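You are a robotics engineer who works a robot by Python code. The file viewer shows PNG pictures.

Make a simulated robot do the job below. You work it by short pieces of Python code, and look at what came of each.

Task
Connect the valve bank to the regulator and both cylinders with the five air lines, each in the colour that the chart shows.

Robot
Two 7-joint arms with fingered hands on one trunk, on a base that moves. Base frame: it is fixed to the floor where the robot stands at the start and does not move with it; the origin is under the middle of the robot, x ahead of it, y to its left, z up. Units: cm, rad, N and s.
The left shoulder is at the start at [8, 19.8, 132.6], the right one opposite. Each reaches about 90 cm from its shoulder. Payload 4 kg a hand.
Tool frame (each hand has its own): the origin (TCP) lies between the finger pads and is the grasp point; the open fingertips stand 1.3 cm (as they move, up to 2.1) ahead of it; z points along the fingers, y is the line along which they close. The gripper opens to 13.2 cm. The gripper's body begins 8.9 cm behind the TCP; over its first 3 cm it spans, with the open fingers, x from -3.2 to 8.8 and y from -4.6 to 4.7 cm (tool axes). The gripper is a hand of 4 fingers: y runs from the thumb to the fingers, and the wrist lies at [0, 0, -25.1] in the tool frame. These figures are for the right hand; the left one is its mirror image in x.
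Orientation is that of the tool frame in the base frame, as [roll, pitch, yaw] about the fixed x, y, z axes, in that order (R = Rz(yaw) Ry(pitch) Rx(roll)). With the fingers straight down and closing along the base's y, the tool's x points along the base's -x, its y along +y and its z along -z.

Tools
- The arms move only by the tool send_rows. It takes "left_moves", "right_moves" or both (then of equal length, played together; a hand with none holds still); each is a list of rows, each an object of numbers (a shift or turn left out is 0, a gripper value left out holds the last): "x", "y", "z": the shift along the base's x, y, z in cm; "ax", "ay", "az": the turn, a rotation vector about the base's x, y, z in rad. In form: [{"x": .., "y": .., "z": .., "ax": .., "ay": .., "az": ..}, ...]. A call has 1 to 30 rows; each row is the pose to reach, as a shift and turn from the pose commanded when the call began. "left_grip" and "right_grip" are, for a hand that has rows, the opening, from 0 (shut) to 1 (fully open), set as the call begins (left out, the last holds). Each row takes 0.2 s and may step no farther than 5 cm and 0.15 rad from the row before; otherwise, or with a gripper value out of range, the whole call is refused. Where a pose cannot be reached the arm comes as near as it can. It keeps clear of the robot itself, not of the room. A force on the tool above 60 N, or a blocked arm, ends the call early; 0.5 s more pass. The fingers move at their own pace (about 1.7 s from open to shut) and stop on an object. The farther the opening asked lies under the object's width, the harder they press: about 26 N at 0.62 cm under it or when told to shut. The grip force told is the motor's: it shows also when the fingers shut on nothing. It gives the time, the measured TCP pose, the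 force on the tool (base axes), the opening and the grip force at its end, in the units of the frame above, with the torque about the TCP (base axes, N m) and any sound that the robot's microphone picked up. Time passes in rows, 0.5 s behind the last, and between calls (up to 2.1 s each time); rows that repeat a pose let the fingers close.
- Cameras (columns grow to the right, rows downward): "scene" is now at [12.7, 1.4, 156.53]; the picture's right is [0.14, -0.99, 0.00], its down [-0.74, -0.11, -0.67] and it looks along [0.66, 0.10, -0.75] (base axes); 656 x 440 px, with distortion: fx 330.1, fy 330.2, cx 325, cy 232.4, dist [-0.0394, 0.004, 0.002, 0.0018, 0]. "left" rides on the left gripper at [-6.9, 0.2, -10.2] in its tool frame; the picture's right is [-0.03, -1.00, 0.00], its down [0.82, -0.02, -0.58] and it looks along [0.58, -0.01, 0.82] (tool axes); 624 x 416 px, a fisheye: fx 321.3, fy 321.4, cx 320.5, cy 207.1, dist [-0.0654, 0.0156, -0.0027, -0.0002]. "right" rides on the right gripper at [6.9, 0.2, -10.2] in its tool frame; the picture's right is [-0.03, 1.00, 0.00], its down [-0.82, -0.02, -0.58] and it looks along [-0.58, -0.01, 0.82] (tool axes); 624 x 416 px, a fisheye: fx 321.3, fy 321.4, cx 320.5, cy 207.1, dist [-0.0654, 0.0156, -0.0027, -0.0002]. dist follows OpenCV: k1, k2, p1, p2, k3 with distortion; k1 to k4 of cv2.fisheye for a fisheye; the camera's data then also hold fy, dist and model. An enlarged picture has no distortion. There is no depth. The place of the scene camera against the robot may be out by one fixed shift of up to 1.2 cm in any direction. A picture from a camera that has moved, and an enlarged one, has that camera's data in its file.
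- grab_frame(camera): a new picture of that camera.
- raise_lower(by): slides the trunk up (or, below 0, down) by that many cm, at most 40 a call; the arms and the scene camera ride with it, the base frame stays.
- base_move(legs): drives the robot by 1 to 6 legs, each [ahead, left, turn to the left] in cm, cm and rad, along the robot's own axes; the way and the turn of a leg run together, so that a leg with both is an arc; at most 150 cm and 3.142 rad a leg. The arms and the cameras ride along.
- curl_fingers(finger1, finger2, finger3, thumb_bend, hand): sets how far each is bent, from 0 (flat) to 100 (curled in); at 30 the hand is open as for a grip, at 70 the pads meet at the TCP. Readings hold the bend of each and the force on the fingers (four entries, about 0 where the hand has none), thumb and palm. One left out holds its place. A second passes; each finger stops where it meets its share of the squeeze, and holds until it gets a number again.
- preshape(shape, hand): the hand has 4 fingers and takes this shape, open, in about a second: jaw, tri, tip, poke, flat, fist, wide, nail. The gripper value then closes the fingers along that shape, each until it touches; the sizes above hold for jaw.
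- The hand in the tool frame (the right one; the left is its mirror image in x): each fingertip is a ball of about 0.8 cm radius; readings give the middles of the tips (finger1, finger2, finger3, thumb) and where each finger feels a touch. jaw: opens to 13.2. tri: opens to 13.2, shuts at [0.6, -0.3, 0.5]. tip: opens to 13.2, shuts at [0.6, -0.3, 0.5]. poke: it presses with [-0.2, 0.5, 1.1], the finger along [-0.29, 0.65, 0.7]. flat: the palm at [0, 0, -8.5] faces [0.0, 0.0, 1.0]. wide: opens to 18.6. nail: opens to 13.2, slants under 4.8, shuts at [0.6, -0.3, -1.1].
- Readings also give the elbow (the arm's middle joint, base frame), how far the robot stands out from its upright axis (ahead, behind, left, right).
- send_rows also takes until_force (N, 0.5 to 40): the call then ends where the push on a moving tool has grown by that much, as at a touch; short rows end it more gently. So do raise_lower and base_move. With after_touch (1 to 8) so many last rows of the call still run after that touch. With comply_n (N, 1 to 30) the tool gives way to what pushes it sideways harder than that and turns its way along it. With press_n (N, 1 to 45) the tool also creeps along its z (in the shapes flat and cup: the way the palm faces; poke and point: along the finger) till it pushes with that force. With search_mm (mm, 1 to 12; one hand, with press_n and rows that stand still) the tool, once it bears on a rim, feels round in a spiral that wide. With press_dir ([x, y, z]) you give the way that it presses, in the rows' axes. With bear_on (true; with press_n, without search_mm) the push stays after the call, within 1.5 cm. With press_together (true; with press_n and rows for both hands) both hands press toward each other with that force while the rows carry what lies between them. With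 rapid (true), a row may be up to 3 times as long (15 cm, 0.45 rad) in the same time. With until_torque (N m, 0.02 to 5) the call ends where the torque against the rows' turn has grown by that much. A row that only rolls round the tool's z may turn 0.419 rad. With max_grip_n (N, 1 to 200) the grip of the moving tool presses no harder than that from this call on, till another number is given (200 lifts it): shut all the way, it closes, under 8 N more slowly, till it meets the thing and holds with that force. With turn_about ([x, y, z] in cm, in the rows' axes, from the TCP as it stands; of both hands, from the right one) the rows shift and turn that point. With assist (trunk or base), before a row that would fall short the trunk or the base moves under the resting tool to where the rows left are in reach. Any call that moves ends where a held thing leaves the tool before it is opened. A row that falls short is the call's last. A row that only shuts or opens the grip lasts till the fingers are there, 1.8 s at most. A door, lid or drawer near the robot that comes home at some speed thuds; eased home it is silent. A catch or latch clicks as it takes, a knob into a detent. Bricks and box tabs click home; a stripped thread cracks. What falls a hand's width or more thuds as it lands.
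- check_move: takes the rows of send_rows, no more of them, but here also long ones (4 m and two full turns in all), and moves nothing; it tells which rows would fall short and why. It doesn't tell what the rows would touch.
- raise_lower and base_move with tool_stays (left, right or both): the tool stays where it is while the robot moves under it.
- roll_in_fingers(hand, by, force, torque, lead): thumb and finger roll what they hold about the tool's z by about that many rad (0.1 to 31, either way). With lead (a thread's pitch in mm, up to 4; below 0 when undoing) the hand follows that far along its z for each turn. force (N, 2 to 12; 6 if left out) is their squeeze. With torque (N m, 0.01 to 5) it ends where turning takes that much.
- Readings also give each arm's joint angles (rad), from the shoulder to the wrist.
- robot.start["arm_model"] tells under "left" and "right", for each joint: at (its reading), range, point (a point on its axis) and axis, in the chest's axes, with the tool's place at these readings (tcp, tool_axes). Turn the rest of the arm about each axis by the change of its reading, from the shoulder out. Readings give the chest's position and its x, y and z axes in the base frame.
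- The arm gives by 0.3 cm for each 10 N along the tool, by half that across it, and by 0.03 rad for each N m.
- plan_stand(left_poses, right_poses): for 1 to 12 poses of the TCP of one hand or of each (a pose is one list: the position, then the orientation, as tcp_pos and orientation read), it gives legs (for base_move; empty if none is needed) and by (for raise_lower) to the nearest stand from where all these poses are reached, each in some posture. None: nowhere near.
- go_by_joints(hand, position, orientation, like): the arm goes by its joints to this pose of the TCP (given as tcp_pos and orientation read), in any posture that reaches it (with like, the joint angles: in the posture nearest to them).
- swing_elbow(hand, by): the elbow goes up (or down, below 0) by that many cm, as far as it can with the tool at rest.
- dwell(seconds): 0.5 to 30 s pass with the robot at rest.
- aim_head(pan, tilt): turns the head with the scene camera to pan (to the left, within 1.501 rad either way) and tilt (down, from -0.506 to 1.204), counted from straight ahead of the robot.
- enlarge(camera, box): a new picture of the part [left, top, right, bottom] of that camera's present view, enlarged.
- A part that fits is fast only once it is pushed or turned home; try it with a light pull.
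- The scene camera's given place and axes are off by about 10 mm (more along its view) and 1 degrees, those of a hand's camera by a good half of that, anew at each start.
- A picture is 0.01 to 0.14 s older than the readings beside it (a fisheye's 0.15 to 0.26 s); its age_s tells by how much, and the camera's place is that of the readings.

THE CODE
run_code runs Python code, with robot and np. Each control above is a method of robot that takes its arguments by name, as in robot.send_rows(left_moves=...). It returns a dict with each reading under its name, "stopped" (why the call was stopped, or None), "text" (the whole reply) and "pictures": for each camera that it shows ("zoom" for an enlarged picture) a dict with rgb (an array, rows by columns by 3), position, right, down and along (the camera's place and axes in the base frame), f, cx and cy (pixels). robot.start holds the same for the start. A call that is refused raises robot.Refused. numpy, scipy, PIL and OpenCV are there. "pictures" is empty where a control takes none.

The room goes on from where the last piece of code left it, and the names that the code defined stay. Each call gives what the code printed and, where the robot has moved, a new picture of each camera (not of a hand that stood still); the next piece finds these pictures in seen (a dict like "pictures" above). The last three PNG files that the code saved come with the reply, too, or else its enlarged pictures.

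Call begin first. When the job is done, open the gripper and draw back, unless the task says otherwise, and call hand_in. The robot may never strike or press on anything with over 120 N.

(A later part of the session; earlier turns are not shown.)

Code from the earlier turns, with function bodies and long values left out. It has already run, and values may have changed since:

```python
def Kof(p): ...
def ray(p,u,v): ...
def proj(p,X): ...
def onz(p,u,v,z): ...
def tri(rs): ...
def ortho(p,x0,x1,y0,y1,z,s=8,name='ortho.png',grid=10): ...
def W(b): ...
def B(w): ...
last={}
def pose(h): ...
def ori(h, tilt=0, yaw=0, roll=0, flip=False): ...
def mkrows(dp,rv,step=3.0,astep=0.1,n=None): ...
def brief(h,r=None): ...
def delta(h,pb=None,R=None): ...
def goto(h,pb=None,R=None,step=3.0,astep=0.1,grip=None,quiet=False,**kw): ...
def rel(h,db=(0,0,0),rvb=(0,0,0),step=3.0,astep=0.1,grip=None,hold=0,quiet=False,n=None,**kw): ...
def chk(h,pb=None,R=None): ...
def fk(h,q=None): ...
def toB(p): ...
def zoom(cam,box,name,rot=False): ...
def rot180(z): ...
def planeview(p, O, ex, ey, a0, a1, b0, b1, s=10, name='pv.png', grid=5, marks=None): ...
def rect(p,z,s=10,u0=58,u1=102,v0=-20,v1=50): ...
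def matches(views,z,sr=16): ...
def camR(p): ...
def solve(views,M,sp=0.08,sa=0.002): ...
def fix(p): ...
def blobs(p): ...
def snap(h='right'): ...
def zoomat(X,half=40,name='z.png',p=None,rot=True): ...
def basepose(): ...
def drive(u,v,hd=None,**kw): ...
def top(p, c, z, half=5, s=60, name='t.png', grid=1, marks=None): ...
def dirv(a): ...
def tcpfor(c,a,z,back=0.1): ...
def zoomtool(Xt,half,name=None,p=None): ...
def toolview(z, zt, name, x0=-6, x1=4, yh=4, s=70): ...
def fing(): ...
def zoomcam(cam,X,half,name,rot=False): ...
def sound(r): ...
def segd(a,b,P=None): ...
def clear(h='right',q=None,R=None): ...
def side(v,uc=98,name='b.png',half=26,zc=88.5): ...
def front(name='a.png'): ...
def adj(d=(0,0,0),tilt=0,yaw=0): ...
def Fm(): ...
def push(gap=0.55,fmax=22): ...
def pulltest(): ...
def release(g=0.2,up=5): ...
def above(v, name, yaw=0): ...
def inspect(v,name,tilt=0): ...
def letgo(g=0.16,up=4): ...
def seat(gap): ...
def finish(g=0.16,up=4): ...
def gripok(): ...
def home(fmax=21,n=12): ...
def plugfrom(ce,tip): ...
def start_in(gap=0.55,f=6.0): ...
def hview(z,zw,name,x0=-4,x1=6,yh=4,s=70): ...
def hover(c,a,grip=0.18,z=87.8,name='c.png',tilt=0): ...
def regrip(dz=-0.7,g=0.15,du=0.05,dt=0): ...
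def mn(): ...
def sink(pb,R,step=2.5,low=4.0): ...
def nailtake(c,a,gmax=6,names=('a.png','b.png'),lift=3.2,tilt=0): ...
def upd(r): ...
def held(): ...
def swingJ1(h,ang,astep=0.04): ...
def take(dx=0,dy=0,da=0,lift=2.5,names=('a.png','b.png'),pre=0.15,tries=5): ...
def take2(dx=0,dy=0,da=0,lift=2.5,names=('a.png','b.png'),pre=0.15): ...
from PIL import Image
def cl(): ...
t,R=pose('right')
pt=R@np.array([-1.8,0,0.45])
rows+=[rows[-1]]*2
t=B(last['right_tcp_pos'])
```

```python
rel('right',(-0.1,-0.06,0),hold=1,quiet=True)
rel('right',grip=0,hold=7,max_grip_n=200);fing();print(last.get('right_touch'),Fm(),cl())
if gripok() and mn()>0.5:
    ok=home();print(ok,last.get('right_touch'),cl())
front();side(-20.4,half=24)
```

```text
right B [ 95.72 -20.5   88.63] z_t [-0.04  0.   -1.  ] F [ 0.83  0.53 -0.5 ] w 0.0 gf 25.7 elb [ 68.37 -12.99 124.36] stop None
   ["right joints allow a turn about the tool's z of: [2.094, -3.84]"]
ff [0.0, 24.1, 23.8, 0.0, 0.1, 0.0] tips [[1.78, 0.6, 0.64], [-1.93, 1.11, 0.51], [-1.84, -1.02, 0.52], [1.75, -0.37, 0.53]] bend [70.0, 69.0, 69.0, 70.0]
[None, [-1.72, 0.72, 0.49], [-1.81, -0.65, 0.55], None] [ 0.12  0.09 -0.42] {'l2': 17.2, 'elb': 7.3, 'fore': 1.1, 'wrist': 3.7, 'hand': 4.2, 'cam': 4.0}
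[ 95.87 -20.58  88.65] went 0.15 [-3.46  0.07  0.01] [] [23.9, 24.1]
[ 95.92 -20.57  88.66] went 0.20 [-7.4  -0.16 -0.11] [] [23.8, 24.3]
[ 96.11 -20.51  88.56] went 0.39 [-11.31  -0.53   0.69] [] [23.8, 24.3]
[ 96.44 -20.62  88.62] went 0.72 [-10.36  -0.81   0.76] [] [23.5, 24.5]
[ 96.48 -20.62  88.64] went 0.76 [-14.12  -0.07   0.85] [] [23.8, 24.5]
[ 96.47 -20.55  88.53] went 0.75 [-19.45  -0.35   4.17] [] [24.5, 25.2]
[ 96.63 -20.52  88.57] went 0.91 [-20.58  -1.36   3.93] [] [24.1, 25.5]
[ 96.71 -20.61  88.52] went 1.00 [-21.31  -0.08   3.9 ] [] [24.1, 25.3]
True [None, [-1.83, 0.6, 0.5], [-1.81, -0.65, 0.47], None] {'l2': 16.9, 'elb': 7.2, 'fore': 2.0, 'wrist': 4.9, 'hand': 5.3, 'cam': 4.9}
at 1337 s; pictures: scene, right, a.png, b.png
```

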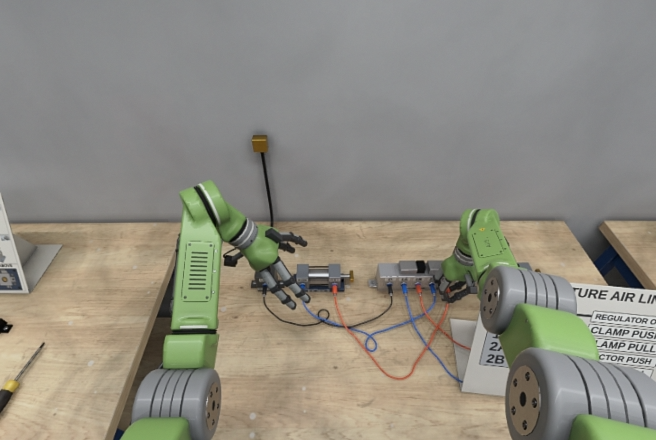

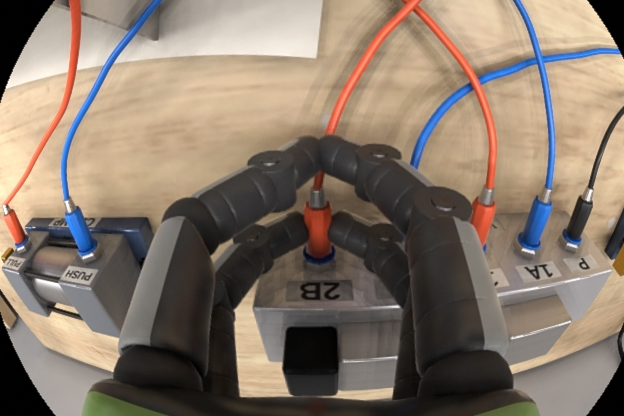

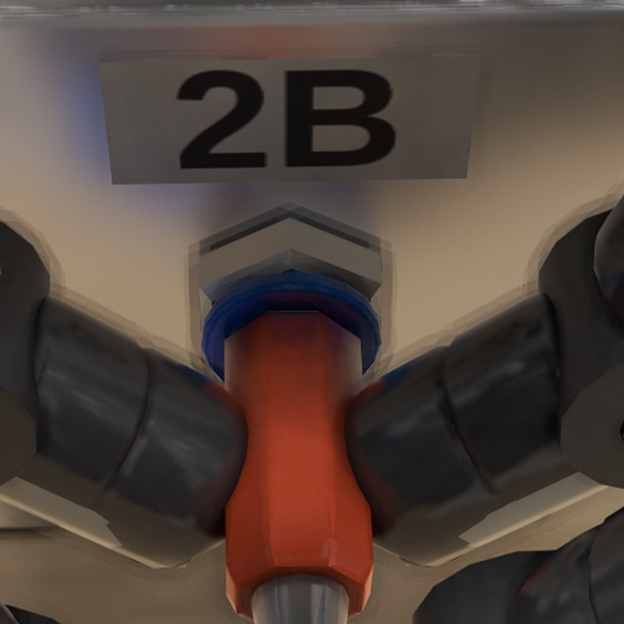

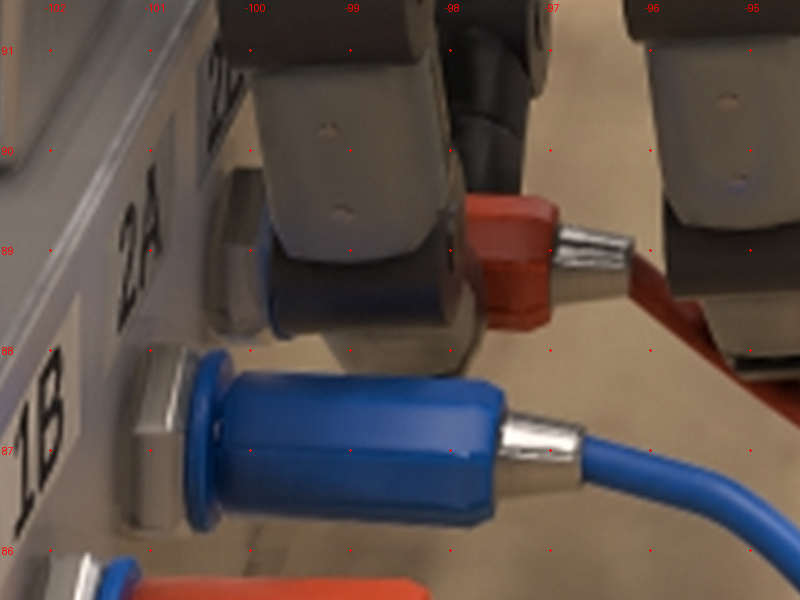

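```python
finish(g=0.14,up=3.6);print(cl())
side(-20.4,half=24)
inspect(-20.45,'a.png')
```

```text
eased [-3.17  0.03 -1.76]
pull [ 96.44 -20.56  88.85] [ 5.24 -0.96 -3.76]
home [ 96.58 -20.55  88.57] [-18.78  -0.99   1.55]
eased [-2.82  0.87 -2.67]
ff [0.0, 0.0, 0.1, 0.0, 0.1, 0.0] tips [[1.84, 1.81, 0.52], [-1.83, 1.61, 0.62], [-1.8, -1.73, 0.51], [1.8, -1.72, 0.53]] bend [64.0, 64.0, 64.0, 64.0]
right B [ 96.66 -20.76  92.48] z_t [-0.04  0.   -1.  ] F [ 0.01 -0.1   0.5 ] w 1.86 gf 0.0 elb [ 67.94 -12.77 122.2 ] stop None
   ["right joints allow a turn about the tool's z of: [2.269, -3.84]"]
{'l2': 16.7, 'elb': 7.0, 'fore': 3.1, 'wrist': 4.3, 'hand': 4.3, 'cam': 2.9}
at 1352 s; pictures: scene, right, b.png, a.png
```

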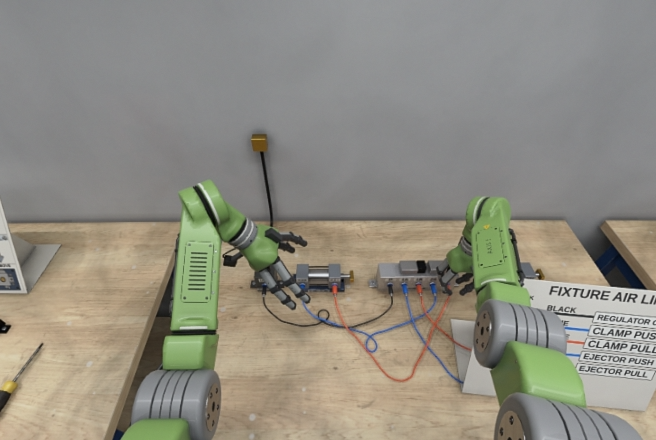

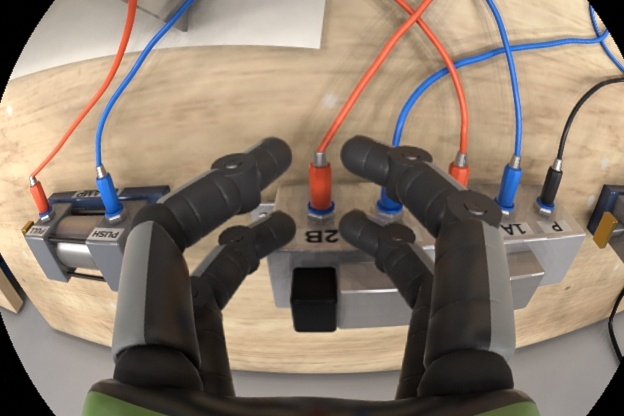

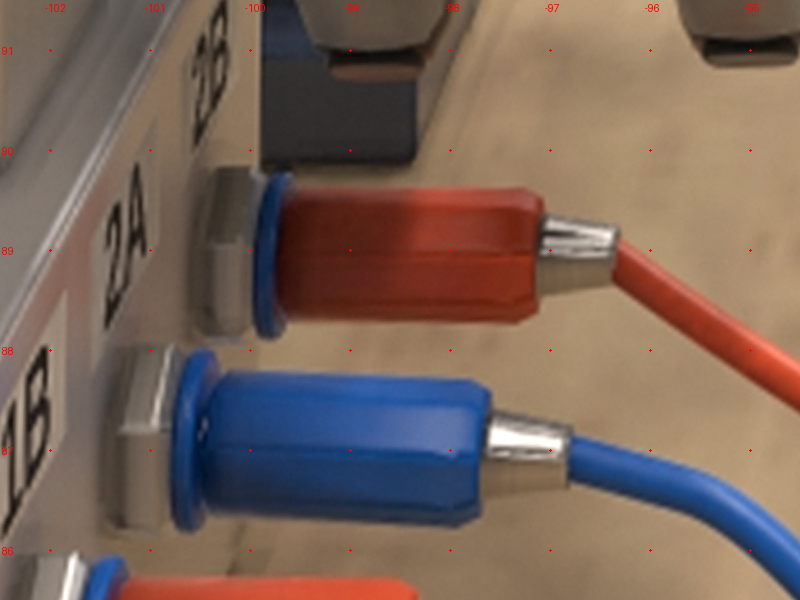

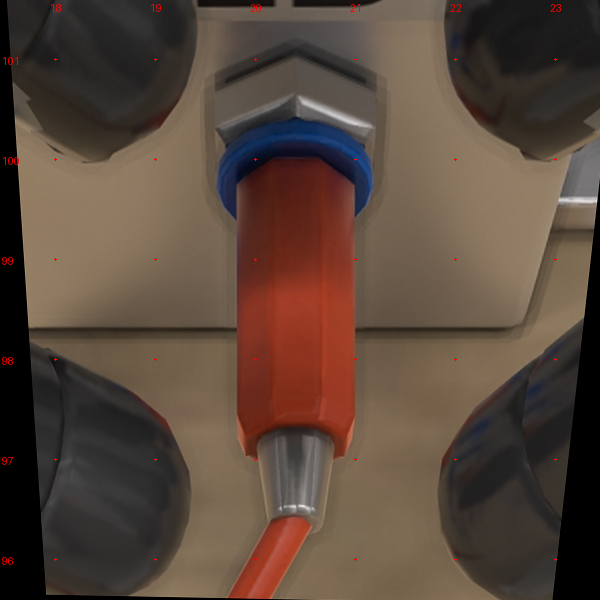

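```python
zoomat([96,-42,87],70,'c.png')
for P,tl in [([96,-15,92.6],-3),([95.5,-9,93],-3),([93,-6,101],0),([82,-6,108],10)]:
    goto('right',P,ori('right',tl,0),step=1.5,quiet=True);print(cl(),Fm())
brief('left')
chk('left',[99.2,14,104],ori('left',25,-90))
```

```text
{'l2': 17.9, 'elb': 8.9, 'fore': 5.2, 'wrist': 5.2, 'hand': 5.2, 'cam': 4.4} [ 0.52  0.58 -0.4 ]
{'l2': 19.2, 'elb': 11.2, 'fore': 8.9, 'wrist': 8.9, 'hand': 8.8, 'cam': 9.3} [ 0.13 -0.18  0.8 ]
{'l2': 22.1, 'elb': 15.3, 'fore': 14.7, 'wrist': 12.2, 'hand': 9.7, 'cam': 12.2} [-0.4  -0.06 -0.4 ]
{'l2': 31.8, 'elb': 25.5, 'fore': 23.2, 'wrist': 17.2, 'hand': 9.7, 'cam': 19.4} [ 0.16 -0.38 -0.3 ]
left B [ 91.05  19.89 107.1 ] z_t [ 0.04 -0.59 -0.81] F [0.39 0.76 0.4 ] w 13.23 gf 0.1 elb [ 60.71  34.1  116.71] stop None
every row is in reach
left fingertips at the last pose, as now bent (base frame): [[93.0, 2.1, 102.7], [92.5, -1.2, 104.2], [107.2, -3.3, 104.2], [107.6, -0.1, 102.7]]
at 1359 s; pictures: scene, right, c.png
```

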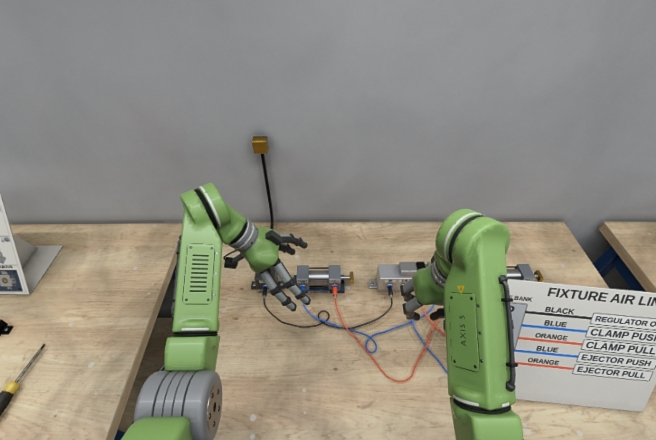

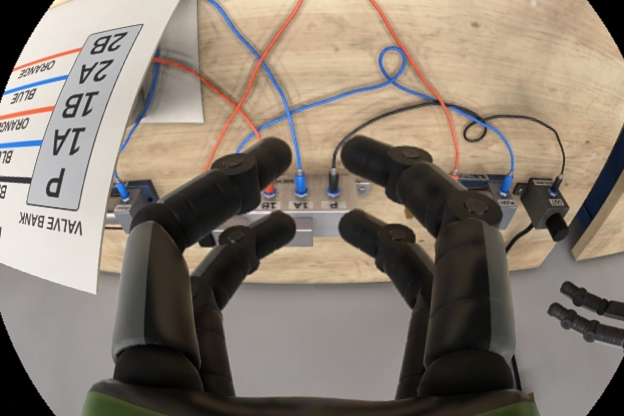

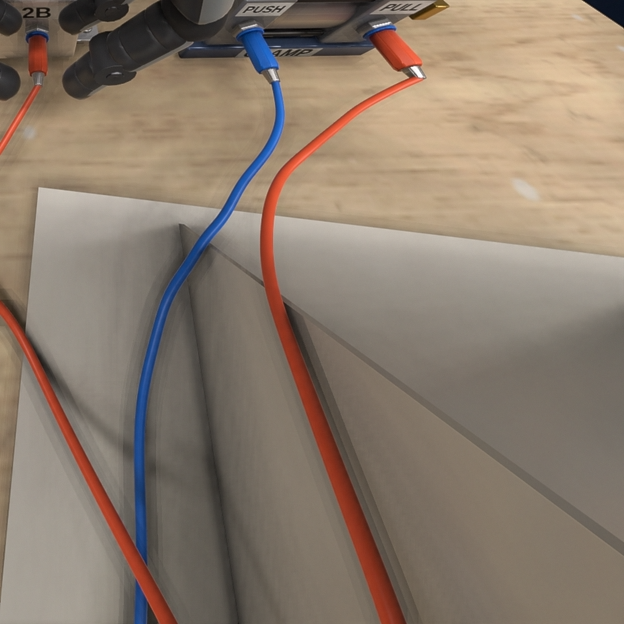

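```python
goto('left',[99.4,14,104],ori('left',25,-90),step=2)
upd(robot.dwell(seconds=0.5))
z1=zoomcam('left',[98.8,-8.4,88.3],36,'a.png',True)
z2=zoomcam('left',[98.8,-18.4,88.3],30,'b.png',True)
z3=zoomcam('left',[98.3,-39.5,88.3],26,'c.png',True)
print(z1['position'] if 'position' in z1 else z1.keys())
```

```text
left B [ 99.28  13.94 103.95] z_t [ 0.01 -0.42 -0.91] F [ 0.18  0.13 -0.6 ] w 13.23 gf 0.0 elb [ 68.69  29.32 123.62] stop None
   ["left joints allow a turn about the tool's z of: [2.443, -3.491]"]
[ 98.98  24.59 110.3 ]
at 1361 s; pictures: scene, left, a.png, b.png, c.png
```

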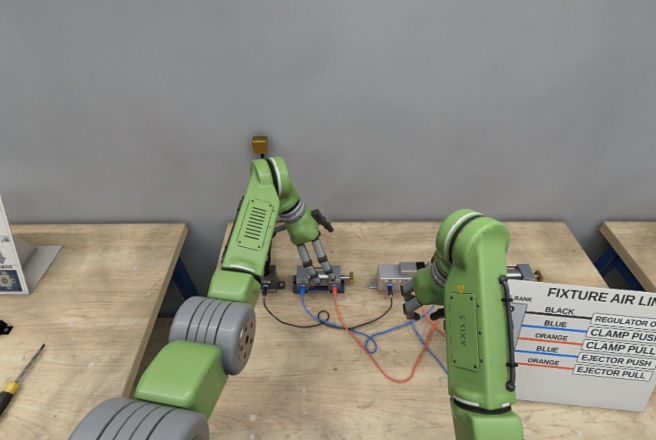

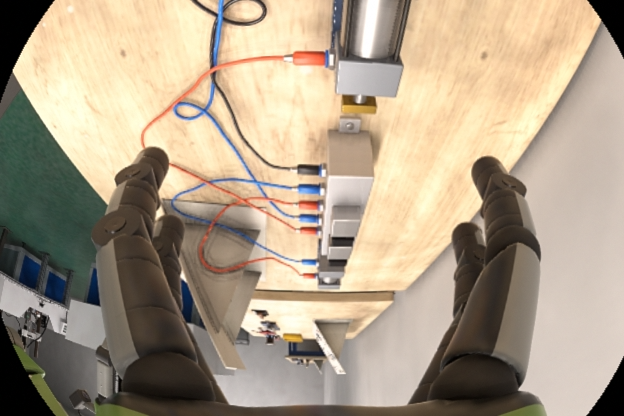

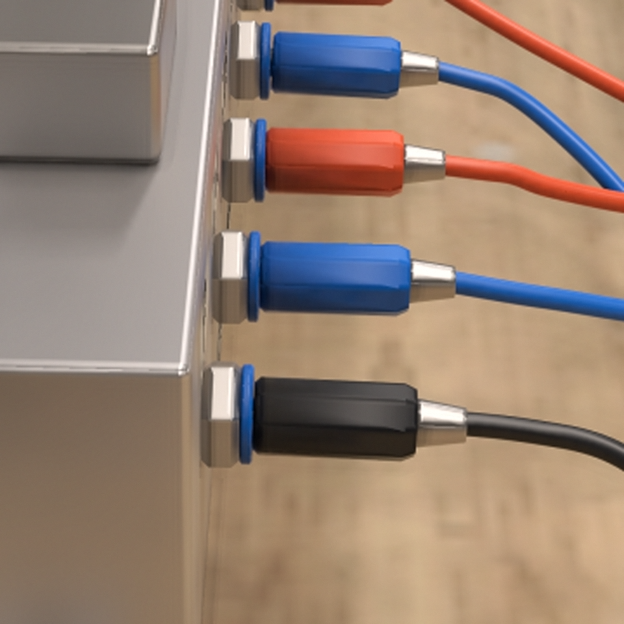

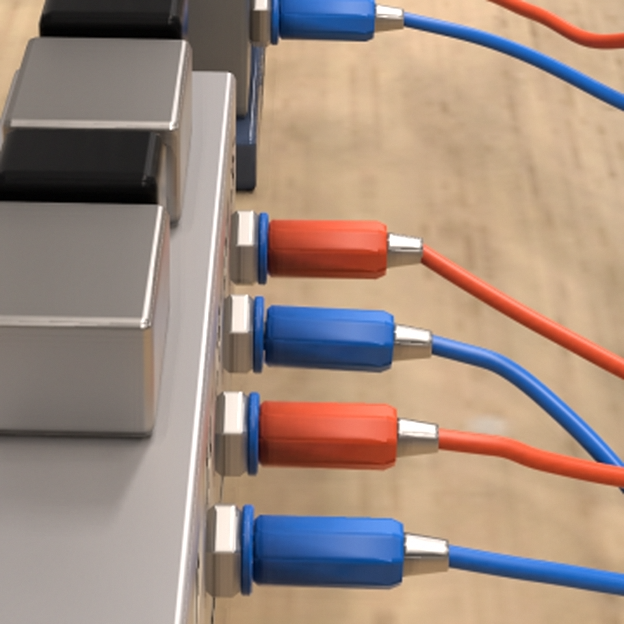

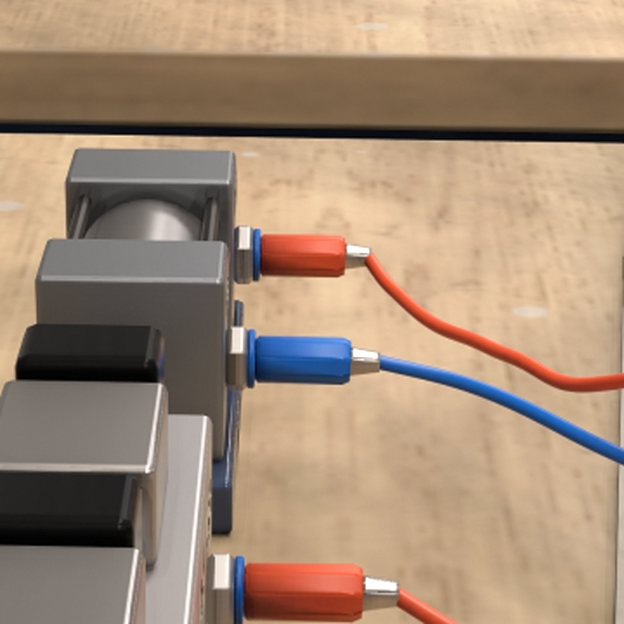

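```python
goto('left',[99.2,24,106],ori('left',8,-90),step=2)
upd(robot.dwell(seconds=0.5))
z1=zoomcam('left',[98.6,15.5,88.3],75,'a.png',True)
goto('left',[99.2,37,106],ori('left',8,-90),step=2)
upd(robot.dwell(seconds=0.5))
z1=zoomcam('left',[98.6,30.5,88.3],36,'b.png',True)
goto('left',[84,45,114],ori('left',20,-70),step=2.5)
goto('right',[93,-4,104],ori('right',0,-45),step=2,grip=0.5,quiet=True);print(cl())
goto('right',[99.7,-11,99],ori('right',0,-90),step=2);print(cl())
upd(robot.dwell(seconds=0.5))
zoomat([99,-12.4,88.3],150,'c.png')
```

```text
left B [ 99.31  24.15 105.81] z_t [-0.   -0.14 -0.99] F [ 0.33 -0.15 -0.2 ] w 13.23 gf 0.1 elb [ 68.98  31.16 125.12] stop None
   ["left joints allow a turn about the tool's z of: [2.443, -3.84]"]
left B [ 99.11  36.74 106.01] z_t [-0.   -0.14 -0.99] F [-0.34  0.25 -0.3 ] w 13.23 gf 0.1 elb [ 68.88  36.79 125.75] stop None
   ["left joints allow a turn about the tool's z of: [2.094, -4.014]"]
left B [ 84.05  45.15 114.12] z_t [ 0.12 -0.32 -0.94] F [-0.58 -0.19 -0.3 ] w 13.23 gf 0.1 elb [ 55.05  40.2  127.15] stop None
   ["left joints allow a turn about the tool's z of: [1.92, -4.189]"]
{'l2': 23.2, 'elb': 16.9, 'fore': 17.3, 'wrist': 15.2, 'hand': 11.5, 'cam': 19.8}
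right B [ 99.72 -11.06  99.15] z_t [ 0.01 -0.   -1.  ] F [-0.26  0.37  1.  ] w 6.52 gf 0.1 elb [ 68.3   -8.39 123.47] stop None
   ["right joints allow a turn about the tool's z of: [0.698, -5.411]"]
{'l2': 18.6, 'elb': 11.2, 'fore': 11.2, 'wrist': 11.2, 'hand': 9.8, 'cam': 18.5}
at 1374 s; pictures: scene, right, left, a.png, b.png, c.png
```

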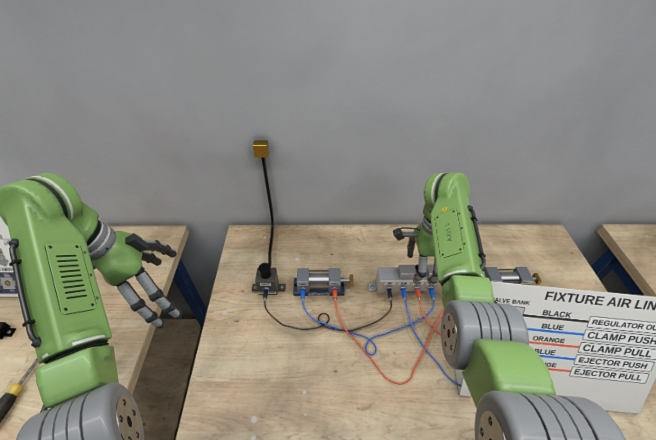

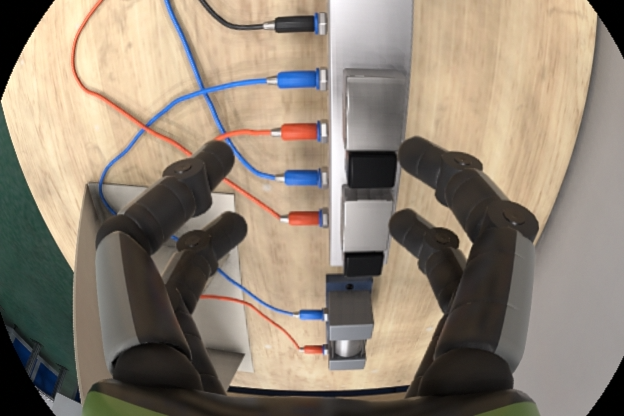

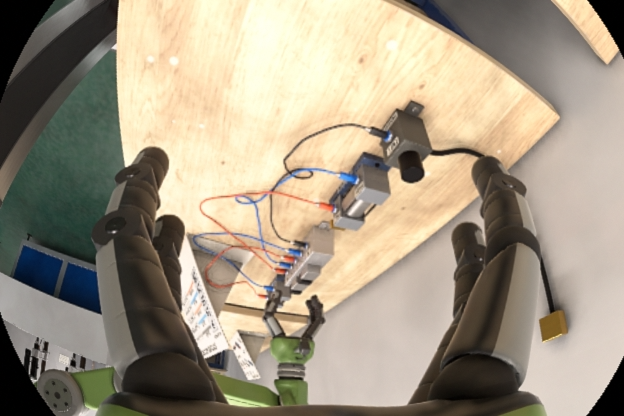

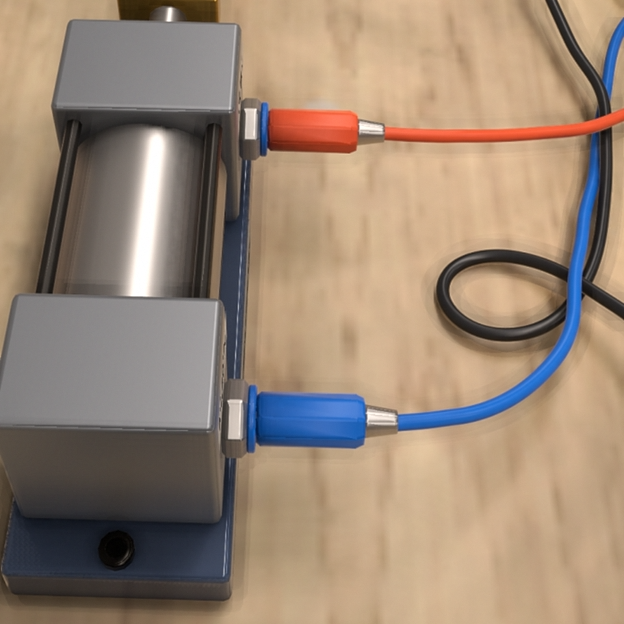

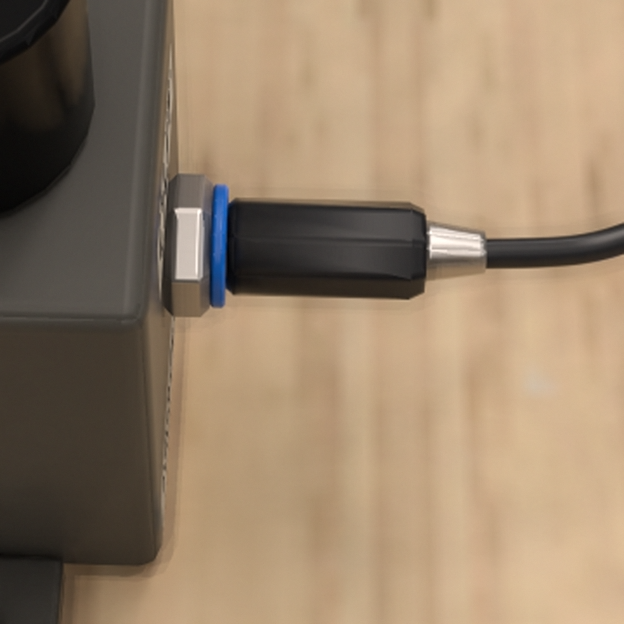

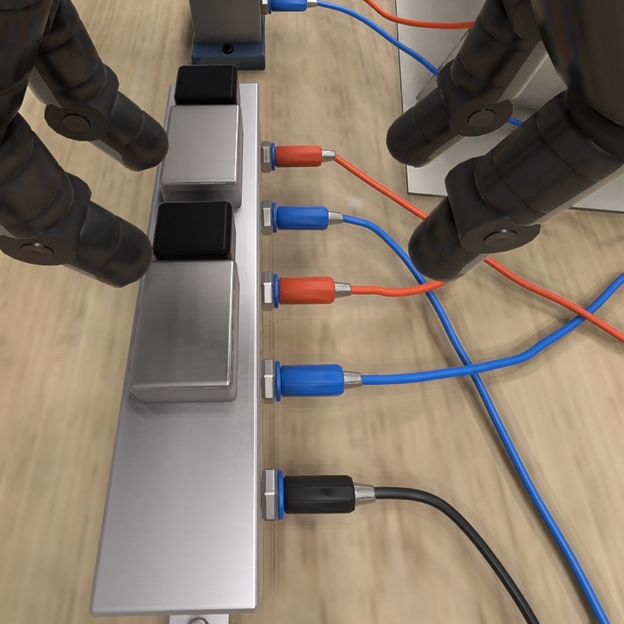

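```python
p=snap()
ims=[]
for v in [-4.4,-8.45,-12.45,-16.5,-20.45,-34.9,-44.0]:
    z=zoomat([99.2,v,88.3],26,'t.png',p)
    ims.append(Image.open('t.png').copy().resize((500,500)))
M=Image.new('RGB',(1500,500));[M.paste(im,(500*i,0)) for i,im in enumerate(ims[:3])];M.save('a.png')
M=Image.new('RGB',(1000,500));[M.paste(im,(500*i,0)) for i,im in enumerate(ims[3:5])];M.save('b.png')
M=Image.new('RGB',(1000,500));[M.paste(im,(500*i,0)) for i,im in enumerate(ims[5:])];M.save('c.png')
```

```text
at 1374 s; pictures: a.png, b.png, c.png
```

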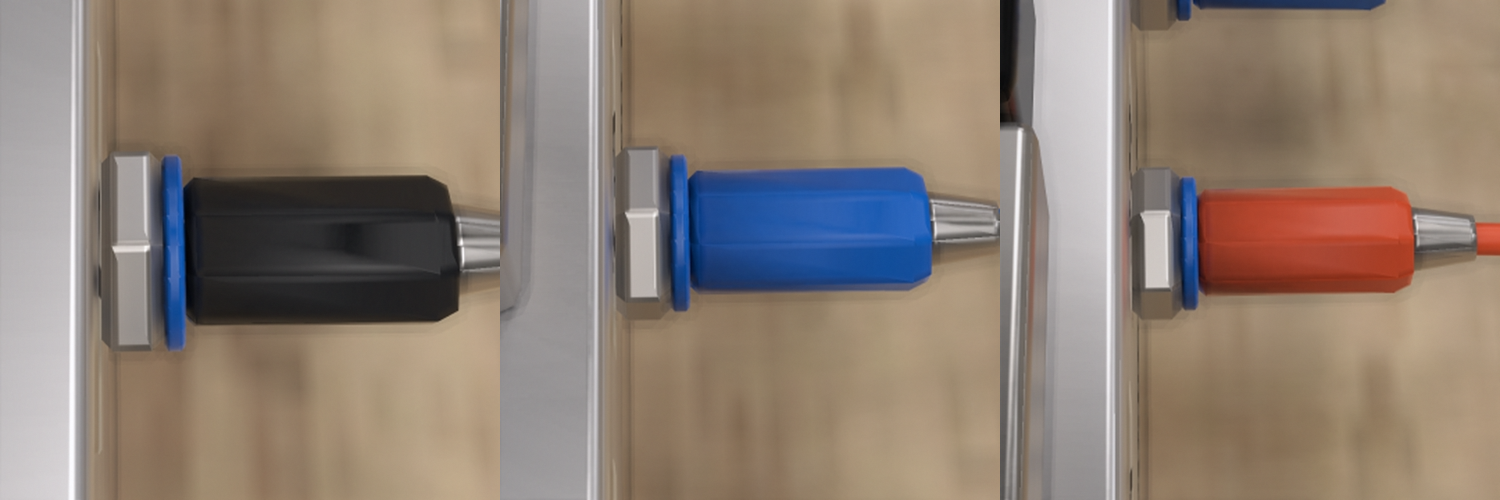

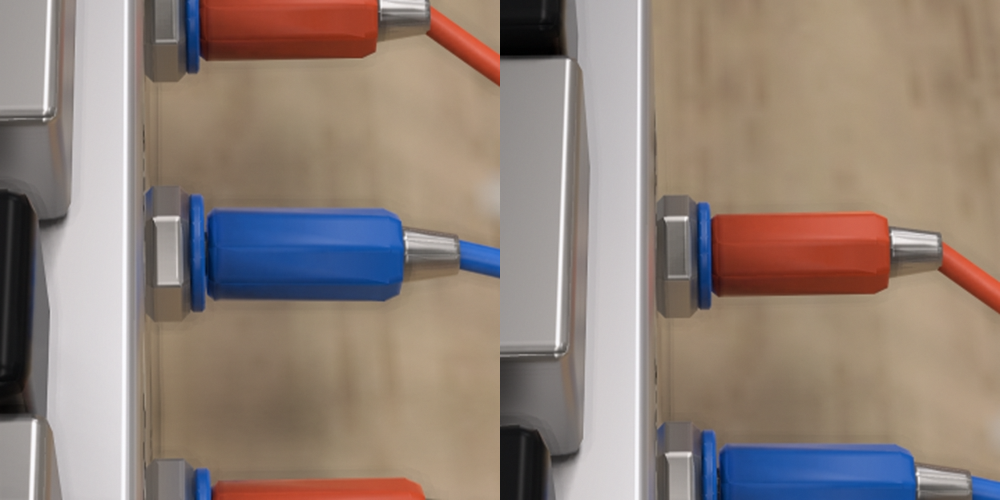

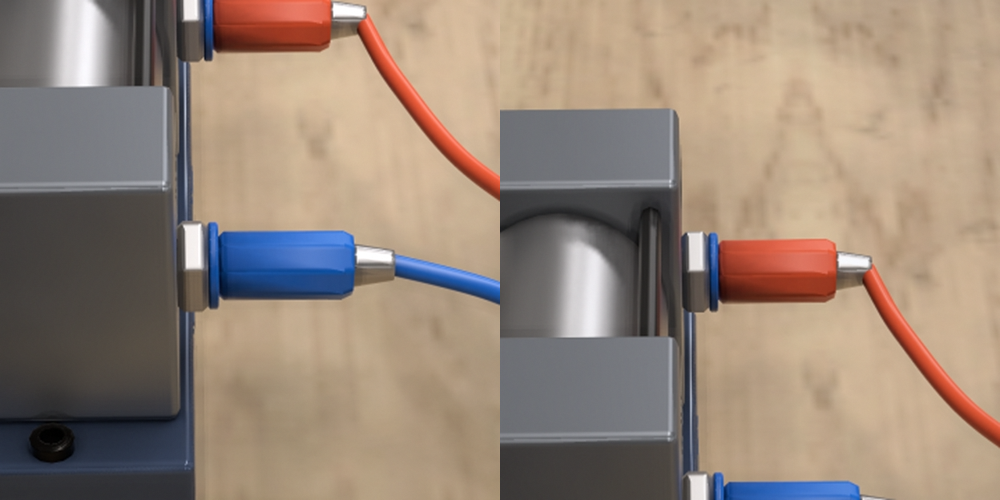

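```python
goto('right',[95,-6,100],ori('right',-2,-45),step=2,grip=0.13,quiet=True);print(cl())
goto('right',[95.5,-7,97],ori('right',-3,0),step=2,quiet=True);print(cl())
for P in [[96,-10,92.8],[96.3,-16.53,92.4]]:
    goto('right',P,ori('right',-3,0),step=1.2,quiet=True);print(B(last['right_tcp_pos']),cl(),Fm())
r=upd(robot.swing_elbow(hand='right',by=5));print(cl())
goto('right',[96.25,-16.53,90.4],ori('right',-3,0),step=0.8,quiet=True);print(B(last['right_tcp_pos']),cl(),Fm())
upd(robot.dwell(seconds=0.5))
chk('right',[97.7,-16.53,88.6],None)
zoomtool([-2.5,0,1.5],100,'a.png')
```

```text
{'l2': 21.2, 'elb': 14.1, 'fore': 13.7, 'wrist': 12.1, 'hand': 10.4, 'cam': 17.3}
{'l2': 20.6, 'elb': 13.1, 'fore': 12.1, 'wrist': 11.0, 'hand': 10.2, 'cam': 10.8}
[ 96.01 -10.18  92.87] {'l2': 19.4, 'elb': 11.1, 'fore': 8.4, 'wrist': 8.2, 'hand': 8.1, 'cam': 8.4} [ 0.82 -0.08  0.7 ]
[ 96.14 -16.39  92.35] {'l2': 18.0, 'elb': 8.7, 'fore': 4.7, 'wrist': 4.9, 'hand': 4.8, 'cam': 3.7} [-0.62  0.11  0.7 ]
{'l2': 19.8, 'elb': 10.4, 'fore': 5.9, 'wrist': 5.0, 'hand': 4.9, 'cam': 3.7}
[ 96.19 -16.87  90.21] {'l2': 18.7, 'elb': 9.2, 'fore': 4.1, 'wrist': 4.7, 'hand': 4.8, 'cam': 4.3} [-0.11 -0.62 -0.8 ]
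every row is in reach
right fingertips at the last pose, as now bent (base frame): [[92.7, -28.5, 88.4], [96.2, -29.0, 88.2], [95.8, -32.2, 88.3], [92.2, -31.8, 88.4]]
at 1384 s; pictures: scene, right, a.png
```

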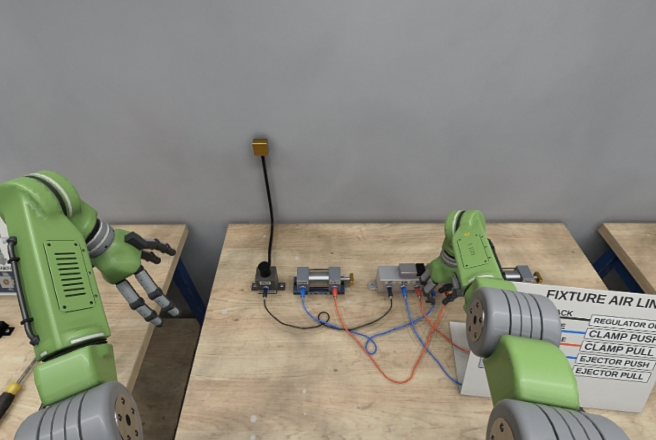

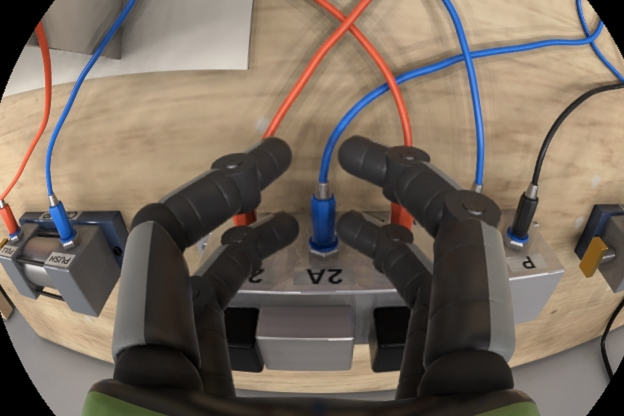

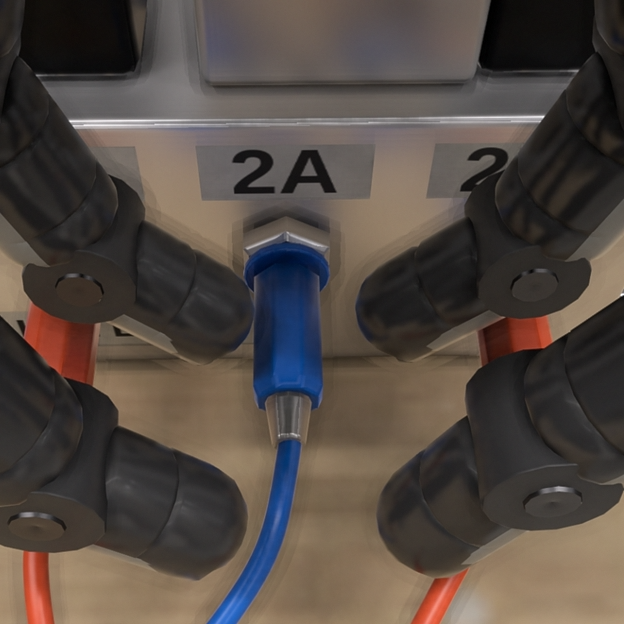

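```python
rel('right',(0.05,0.33,0),hold=2)
t=B(last['right_tcp_pos'])
r=rel('right',(0,0,88.7-t[2]),step=0.3,hold=2,until_force=4);print(cl())
front('c.png')
if not r['stopped']:
    rel('right',grip=0,hold=7,max_grip_n=200);fing();print(last.get('right_touch'),Fm())
    if gripok():
        ok=home(fmax=17,n=6);print(ok,last.get('right_touch'),cl())
        upd(robot.dwell(seconds=1));print(Fm())
front()
```

```text
right B [ 96.28 -16.53  90.22] z_t [-0.05  0.   -1.  ] F [ 0.26 -0.37  0.7 ] w 1.84 gf 0.1 elb [ 68.68 -10.95 125.59] stop None
   ["right joints allow a turn about the tool's z of: [2.094, -3.84]"]
right B [ 96.29 -16.39  88.76] z_t [-0.05  0.   -1.  ] F [ 0.27 -0.47  0.6 ] w 1.84 gf 0.1 elb [ 68.84 -10.9  124.46] stop None
   ["right joints allow a turn about the tool's z of: [2.094, -3.84]"]
{'l2': 17.9, 'elb': 8.5, 'fore': 3.1, 'wrist': 5.0, 'hand': 5.4, 'cam': 5.1}
right B [ 96.26 -16.36  88.73] z_t [-0.05  0.   -1.  ] F [-0.3   0.66  0.6 ] w 0.12 gf 26.0 elb [ 68.66 -10.8  124.64] stop None
   ["right joints allow a turn about the tool's z of: [2.094, -3.84]"]
ff [0.0, 24.4, 23.7, 0.0, 0.1, 0.0] tips [[1.89, 0.47, 0.38], [-1.81, 0.85, 0.61], [-1.78, -1.21, 0.57], [1.82, -0.46, 0.41]] bend [71.0, 70.0, 68.0, 72.0]
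[None, [-1.81, 0.35, 0.48], [-1.81, -0.81, 0.44], None] [0.15 0.44 0.  ]
[ 96.3  -16.36  88.73] went 0.04 [-4.88  0.88  0.2 ] [] [24.3, 23.9]
[ 96.35 -16.36  88.66] went 0.09 [-9.48 -0.01  1.18] [] [24.1, 24.2]
[ 96.39 -16.34  88.67] went 0.13 [-12.84   0.05   1.68] [] [24.2, 24.8]
[ 96.42 -16.2   88.57] went 0.16 [-19.02  -0.94   3.45] [] [24.2, 25.1]
True [None, [-1.88, 0.39, 0.5], [-1.78, -0.78, 0.51], None] {'l2': 17.7, 'elb': 8.2, 'fore': 3.3, 'wrist': 5.3, 'hand': 5.7, 'cam': 5.3}
[-19.17  -0.96   3.5 ]
at 1395 s; pictures: scene, right, c.png, a.png
```

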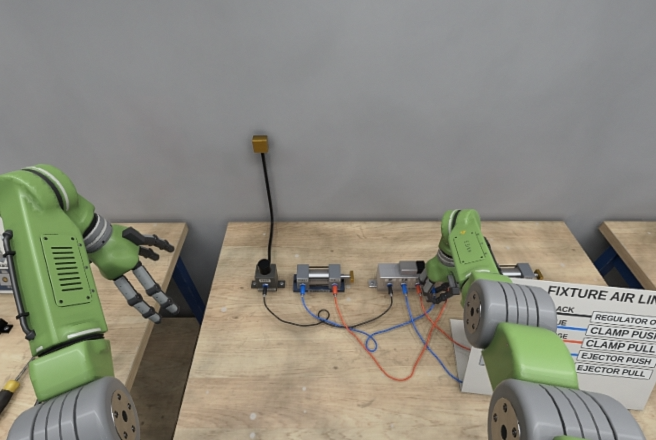

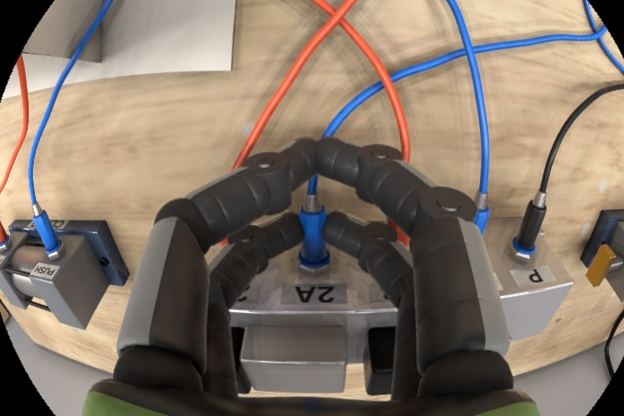

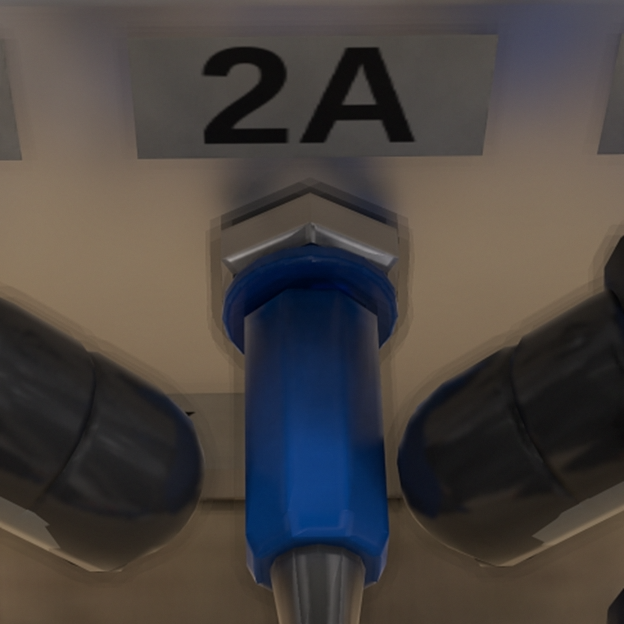

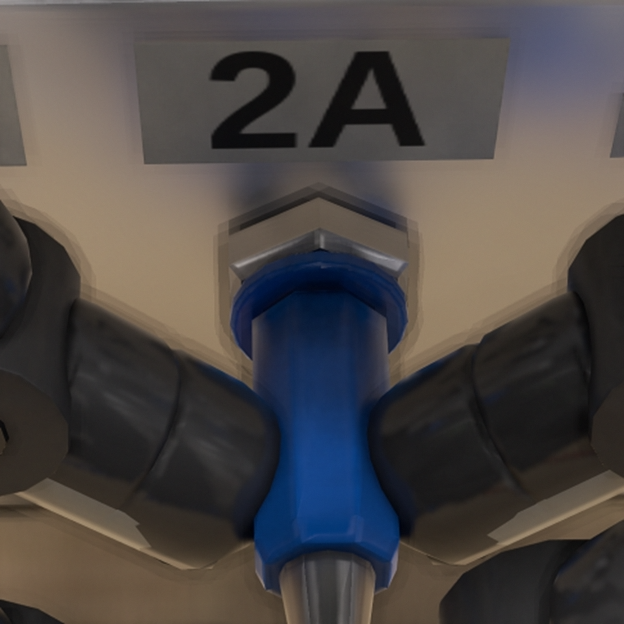

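```python
letgo(0.13,3.8);print(cl())
for P in [[96,-10,93],[95.5,-7,98]]:
    goto('right',P,ori('right',-3,0),step=1.5,quiet=True);print(cl(),Fm())
goto('right',[95,-6,100],ori('right',0,-45),step=2,grip=0.5,quiet=True)
goto('right',[99.7,-13,99],ori('right',0,-90),step=2);print(cl())
upd(robot.dwell(seconds=0.5))
p=snap()
ims=[]
for v in [-8.45,-12.45,-16.5,-20.45]:
    z=zoomat([99.2,v,88.3],26,'t.png',p)
    ims.append(Image.open('t.png').copy().resize((500,500)))
M=Image.new('RGB',(1000,1000));[M.paste(im,(500*(i%2),500*(i//2))) for i,im in enumerate(ims)];M.save('a.png')
zoomat([92,-34,87],75,'b.png',p)
import os;os.remove('t.png')
```

```text
eased [-2.32 -0.41 -1.21]
ff [0.0, 0.0, 0.0, 0.0, 0.0, 0.0] tips [[1.77, 1.57, 0.5], [-1.86, 1.72, 0.5], [-1.84, -1.72, 0.56], [1.82, -1.65, 0.5]] bend [65.0, 65.0, 65.0, 64.0]
right B [ 96.33 -16.28  92.65] z_t [-0.05 -0.   -1.  ] F [-0.48 -0.17  0.1 ] w 1.77 gf 0.2 elb [ 67.61 -10.73 124.55] stop None
   ["right joints allow a turn about the tool's z of: [2.269, -3.84]"]
{'l2': 18.6, 'elb': 9.3, 'fore': 5.3, 'wrist': 5.0, 'hand': 5.0, 'cam': 3.8}
{'l2': 20.2, 'elb': 11.7, 'fore': 8.9, 'wrist': 8.3, 'hand': 8.3, 'cam': 8.5} [-0.75 -1.12  0.1 ]
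{'l2': 22.0, 'elb': 14.4, 'fore': 13.4, 'wrist': 11.6, 'hand': 10.3, 'cam': 10.9} [-0.4  -0.06  0.  ]
right B [ 99.78 -12.72  98.94] z_t [ 0. -0. -1.] F [ 0.03 -0.2  -0.9 ] w 6.64 gf 0.1 elb [ 68.88  -9.24 124.82] stop None
   ["right joints allow a turn about the tool's z of: [0.698, -5.411]"]
{'l2': 18.6, 'elb': 10.9, 'fore': 10.7, 'wrist': 10.5, 'hand': 8.9, 'cam': 17.1}
at 1409 s; pictures: scene, right, a.png, b.png
```

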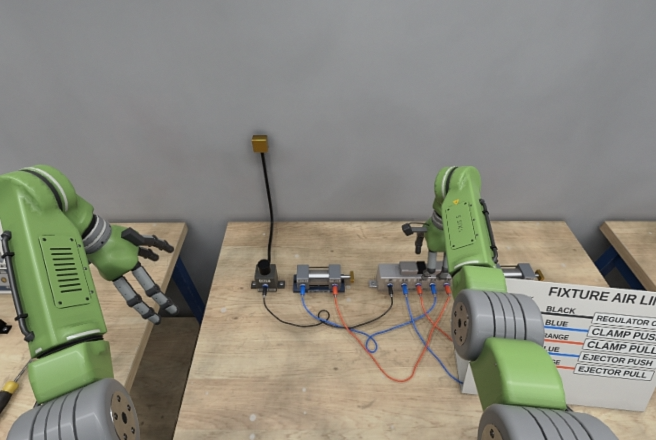

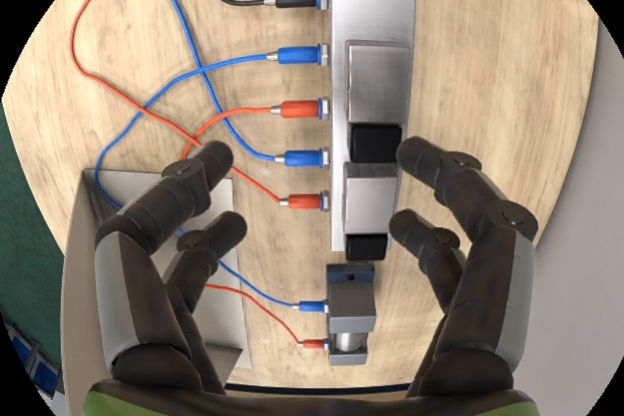

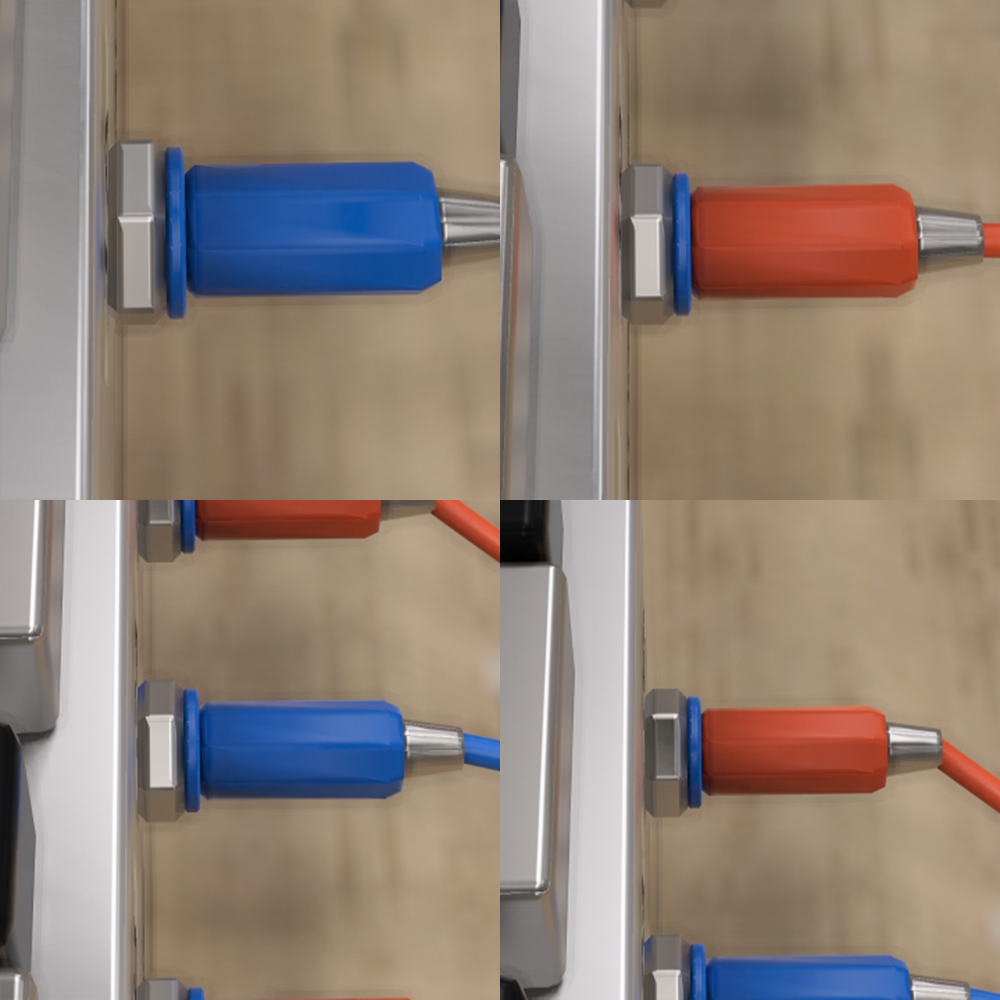

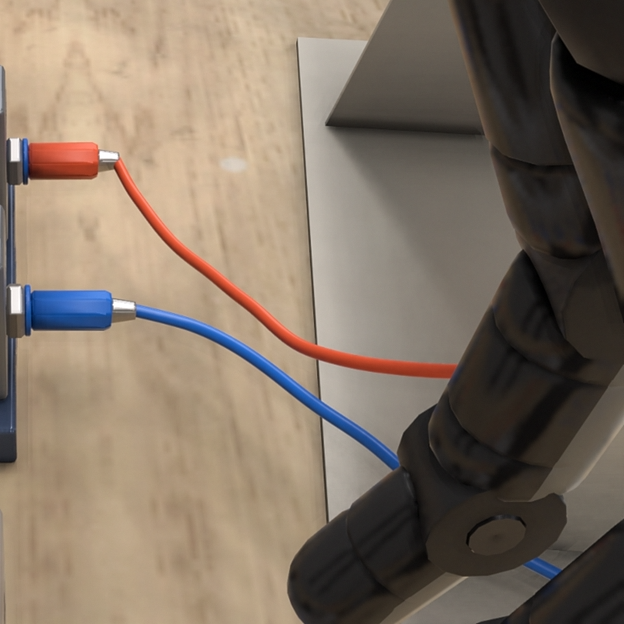

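```python
goto('right',[96,-5,106],ori('right',0,-50),step=2.5,quiet=True);print(cl())
goto('right',[88,-3,118],ori('right',10,0),step=2.5,quiet=True);print(cl())
rel('right',grip=1,hold=5,quiet=True)
goto('left',[80,45,120],ori('left',20,-30),step=2.5,quiet=True)
upd(robot.dwell(seconds=0.5))
p=snap()
zoomat([100,-12.4,89],95,'a.png',p)
drive(10,10);brief('right');brief('left')
upd(robot.aim_head(pan=-0.2,tilt=0.62))
upd(robot.dwell(seconds=3))
zs=zoomcam('scene',[88,3,87],130,'b.png',False)
zs=zoomcam('scene',[79,-38,98],80,'c.png',False)
```

```text
{'l2': 23.6, 'elb': 17.4, 'fore': 18.3, 'wrist': 16.6, 'hand': 11.6, 'cam': 20.0}
{'l2': 32.0, 'elb': 26.9, 'fore': 28.4, 'wrist': 25.4, 'hand': 15.2, 'cam': 23.6}
base (array([11.19, 10.14]), -0.0020000000000000018) None
right B [ 65.03  -7.11 118.15] z_t [ 0.18  0.   -0.98] F [0.17 0.23 0.1 ] w 13.16 gf 0.0 elb [ 33.5   -9.21 128.67] stop None
left B [ 59.25  41.07 116.63] z_t [ 0.21 -0.27 -0.94] F [0.4  0.06 0.8 ] w 13.23 gf 0.0 elb [ 29.55  35.13 126.31] stop None
at 1424 s; pictures: scene, right, left, a.png, b.png, c.png
```

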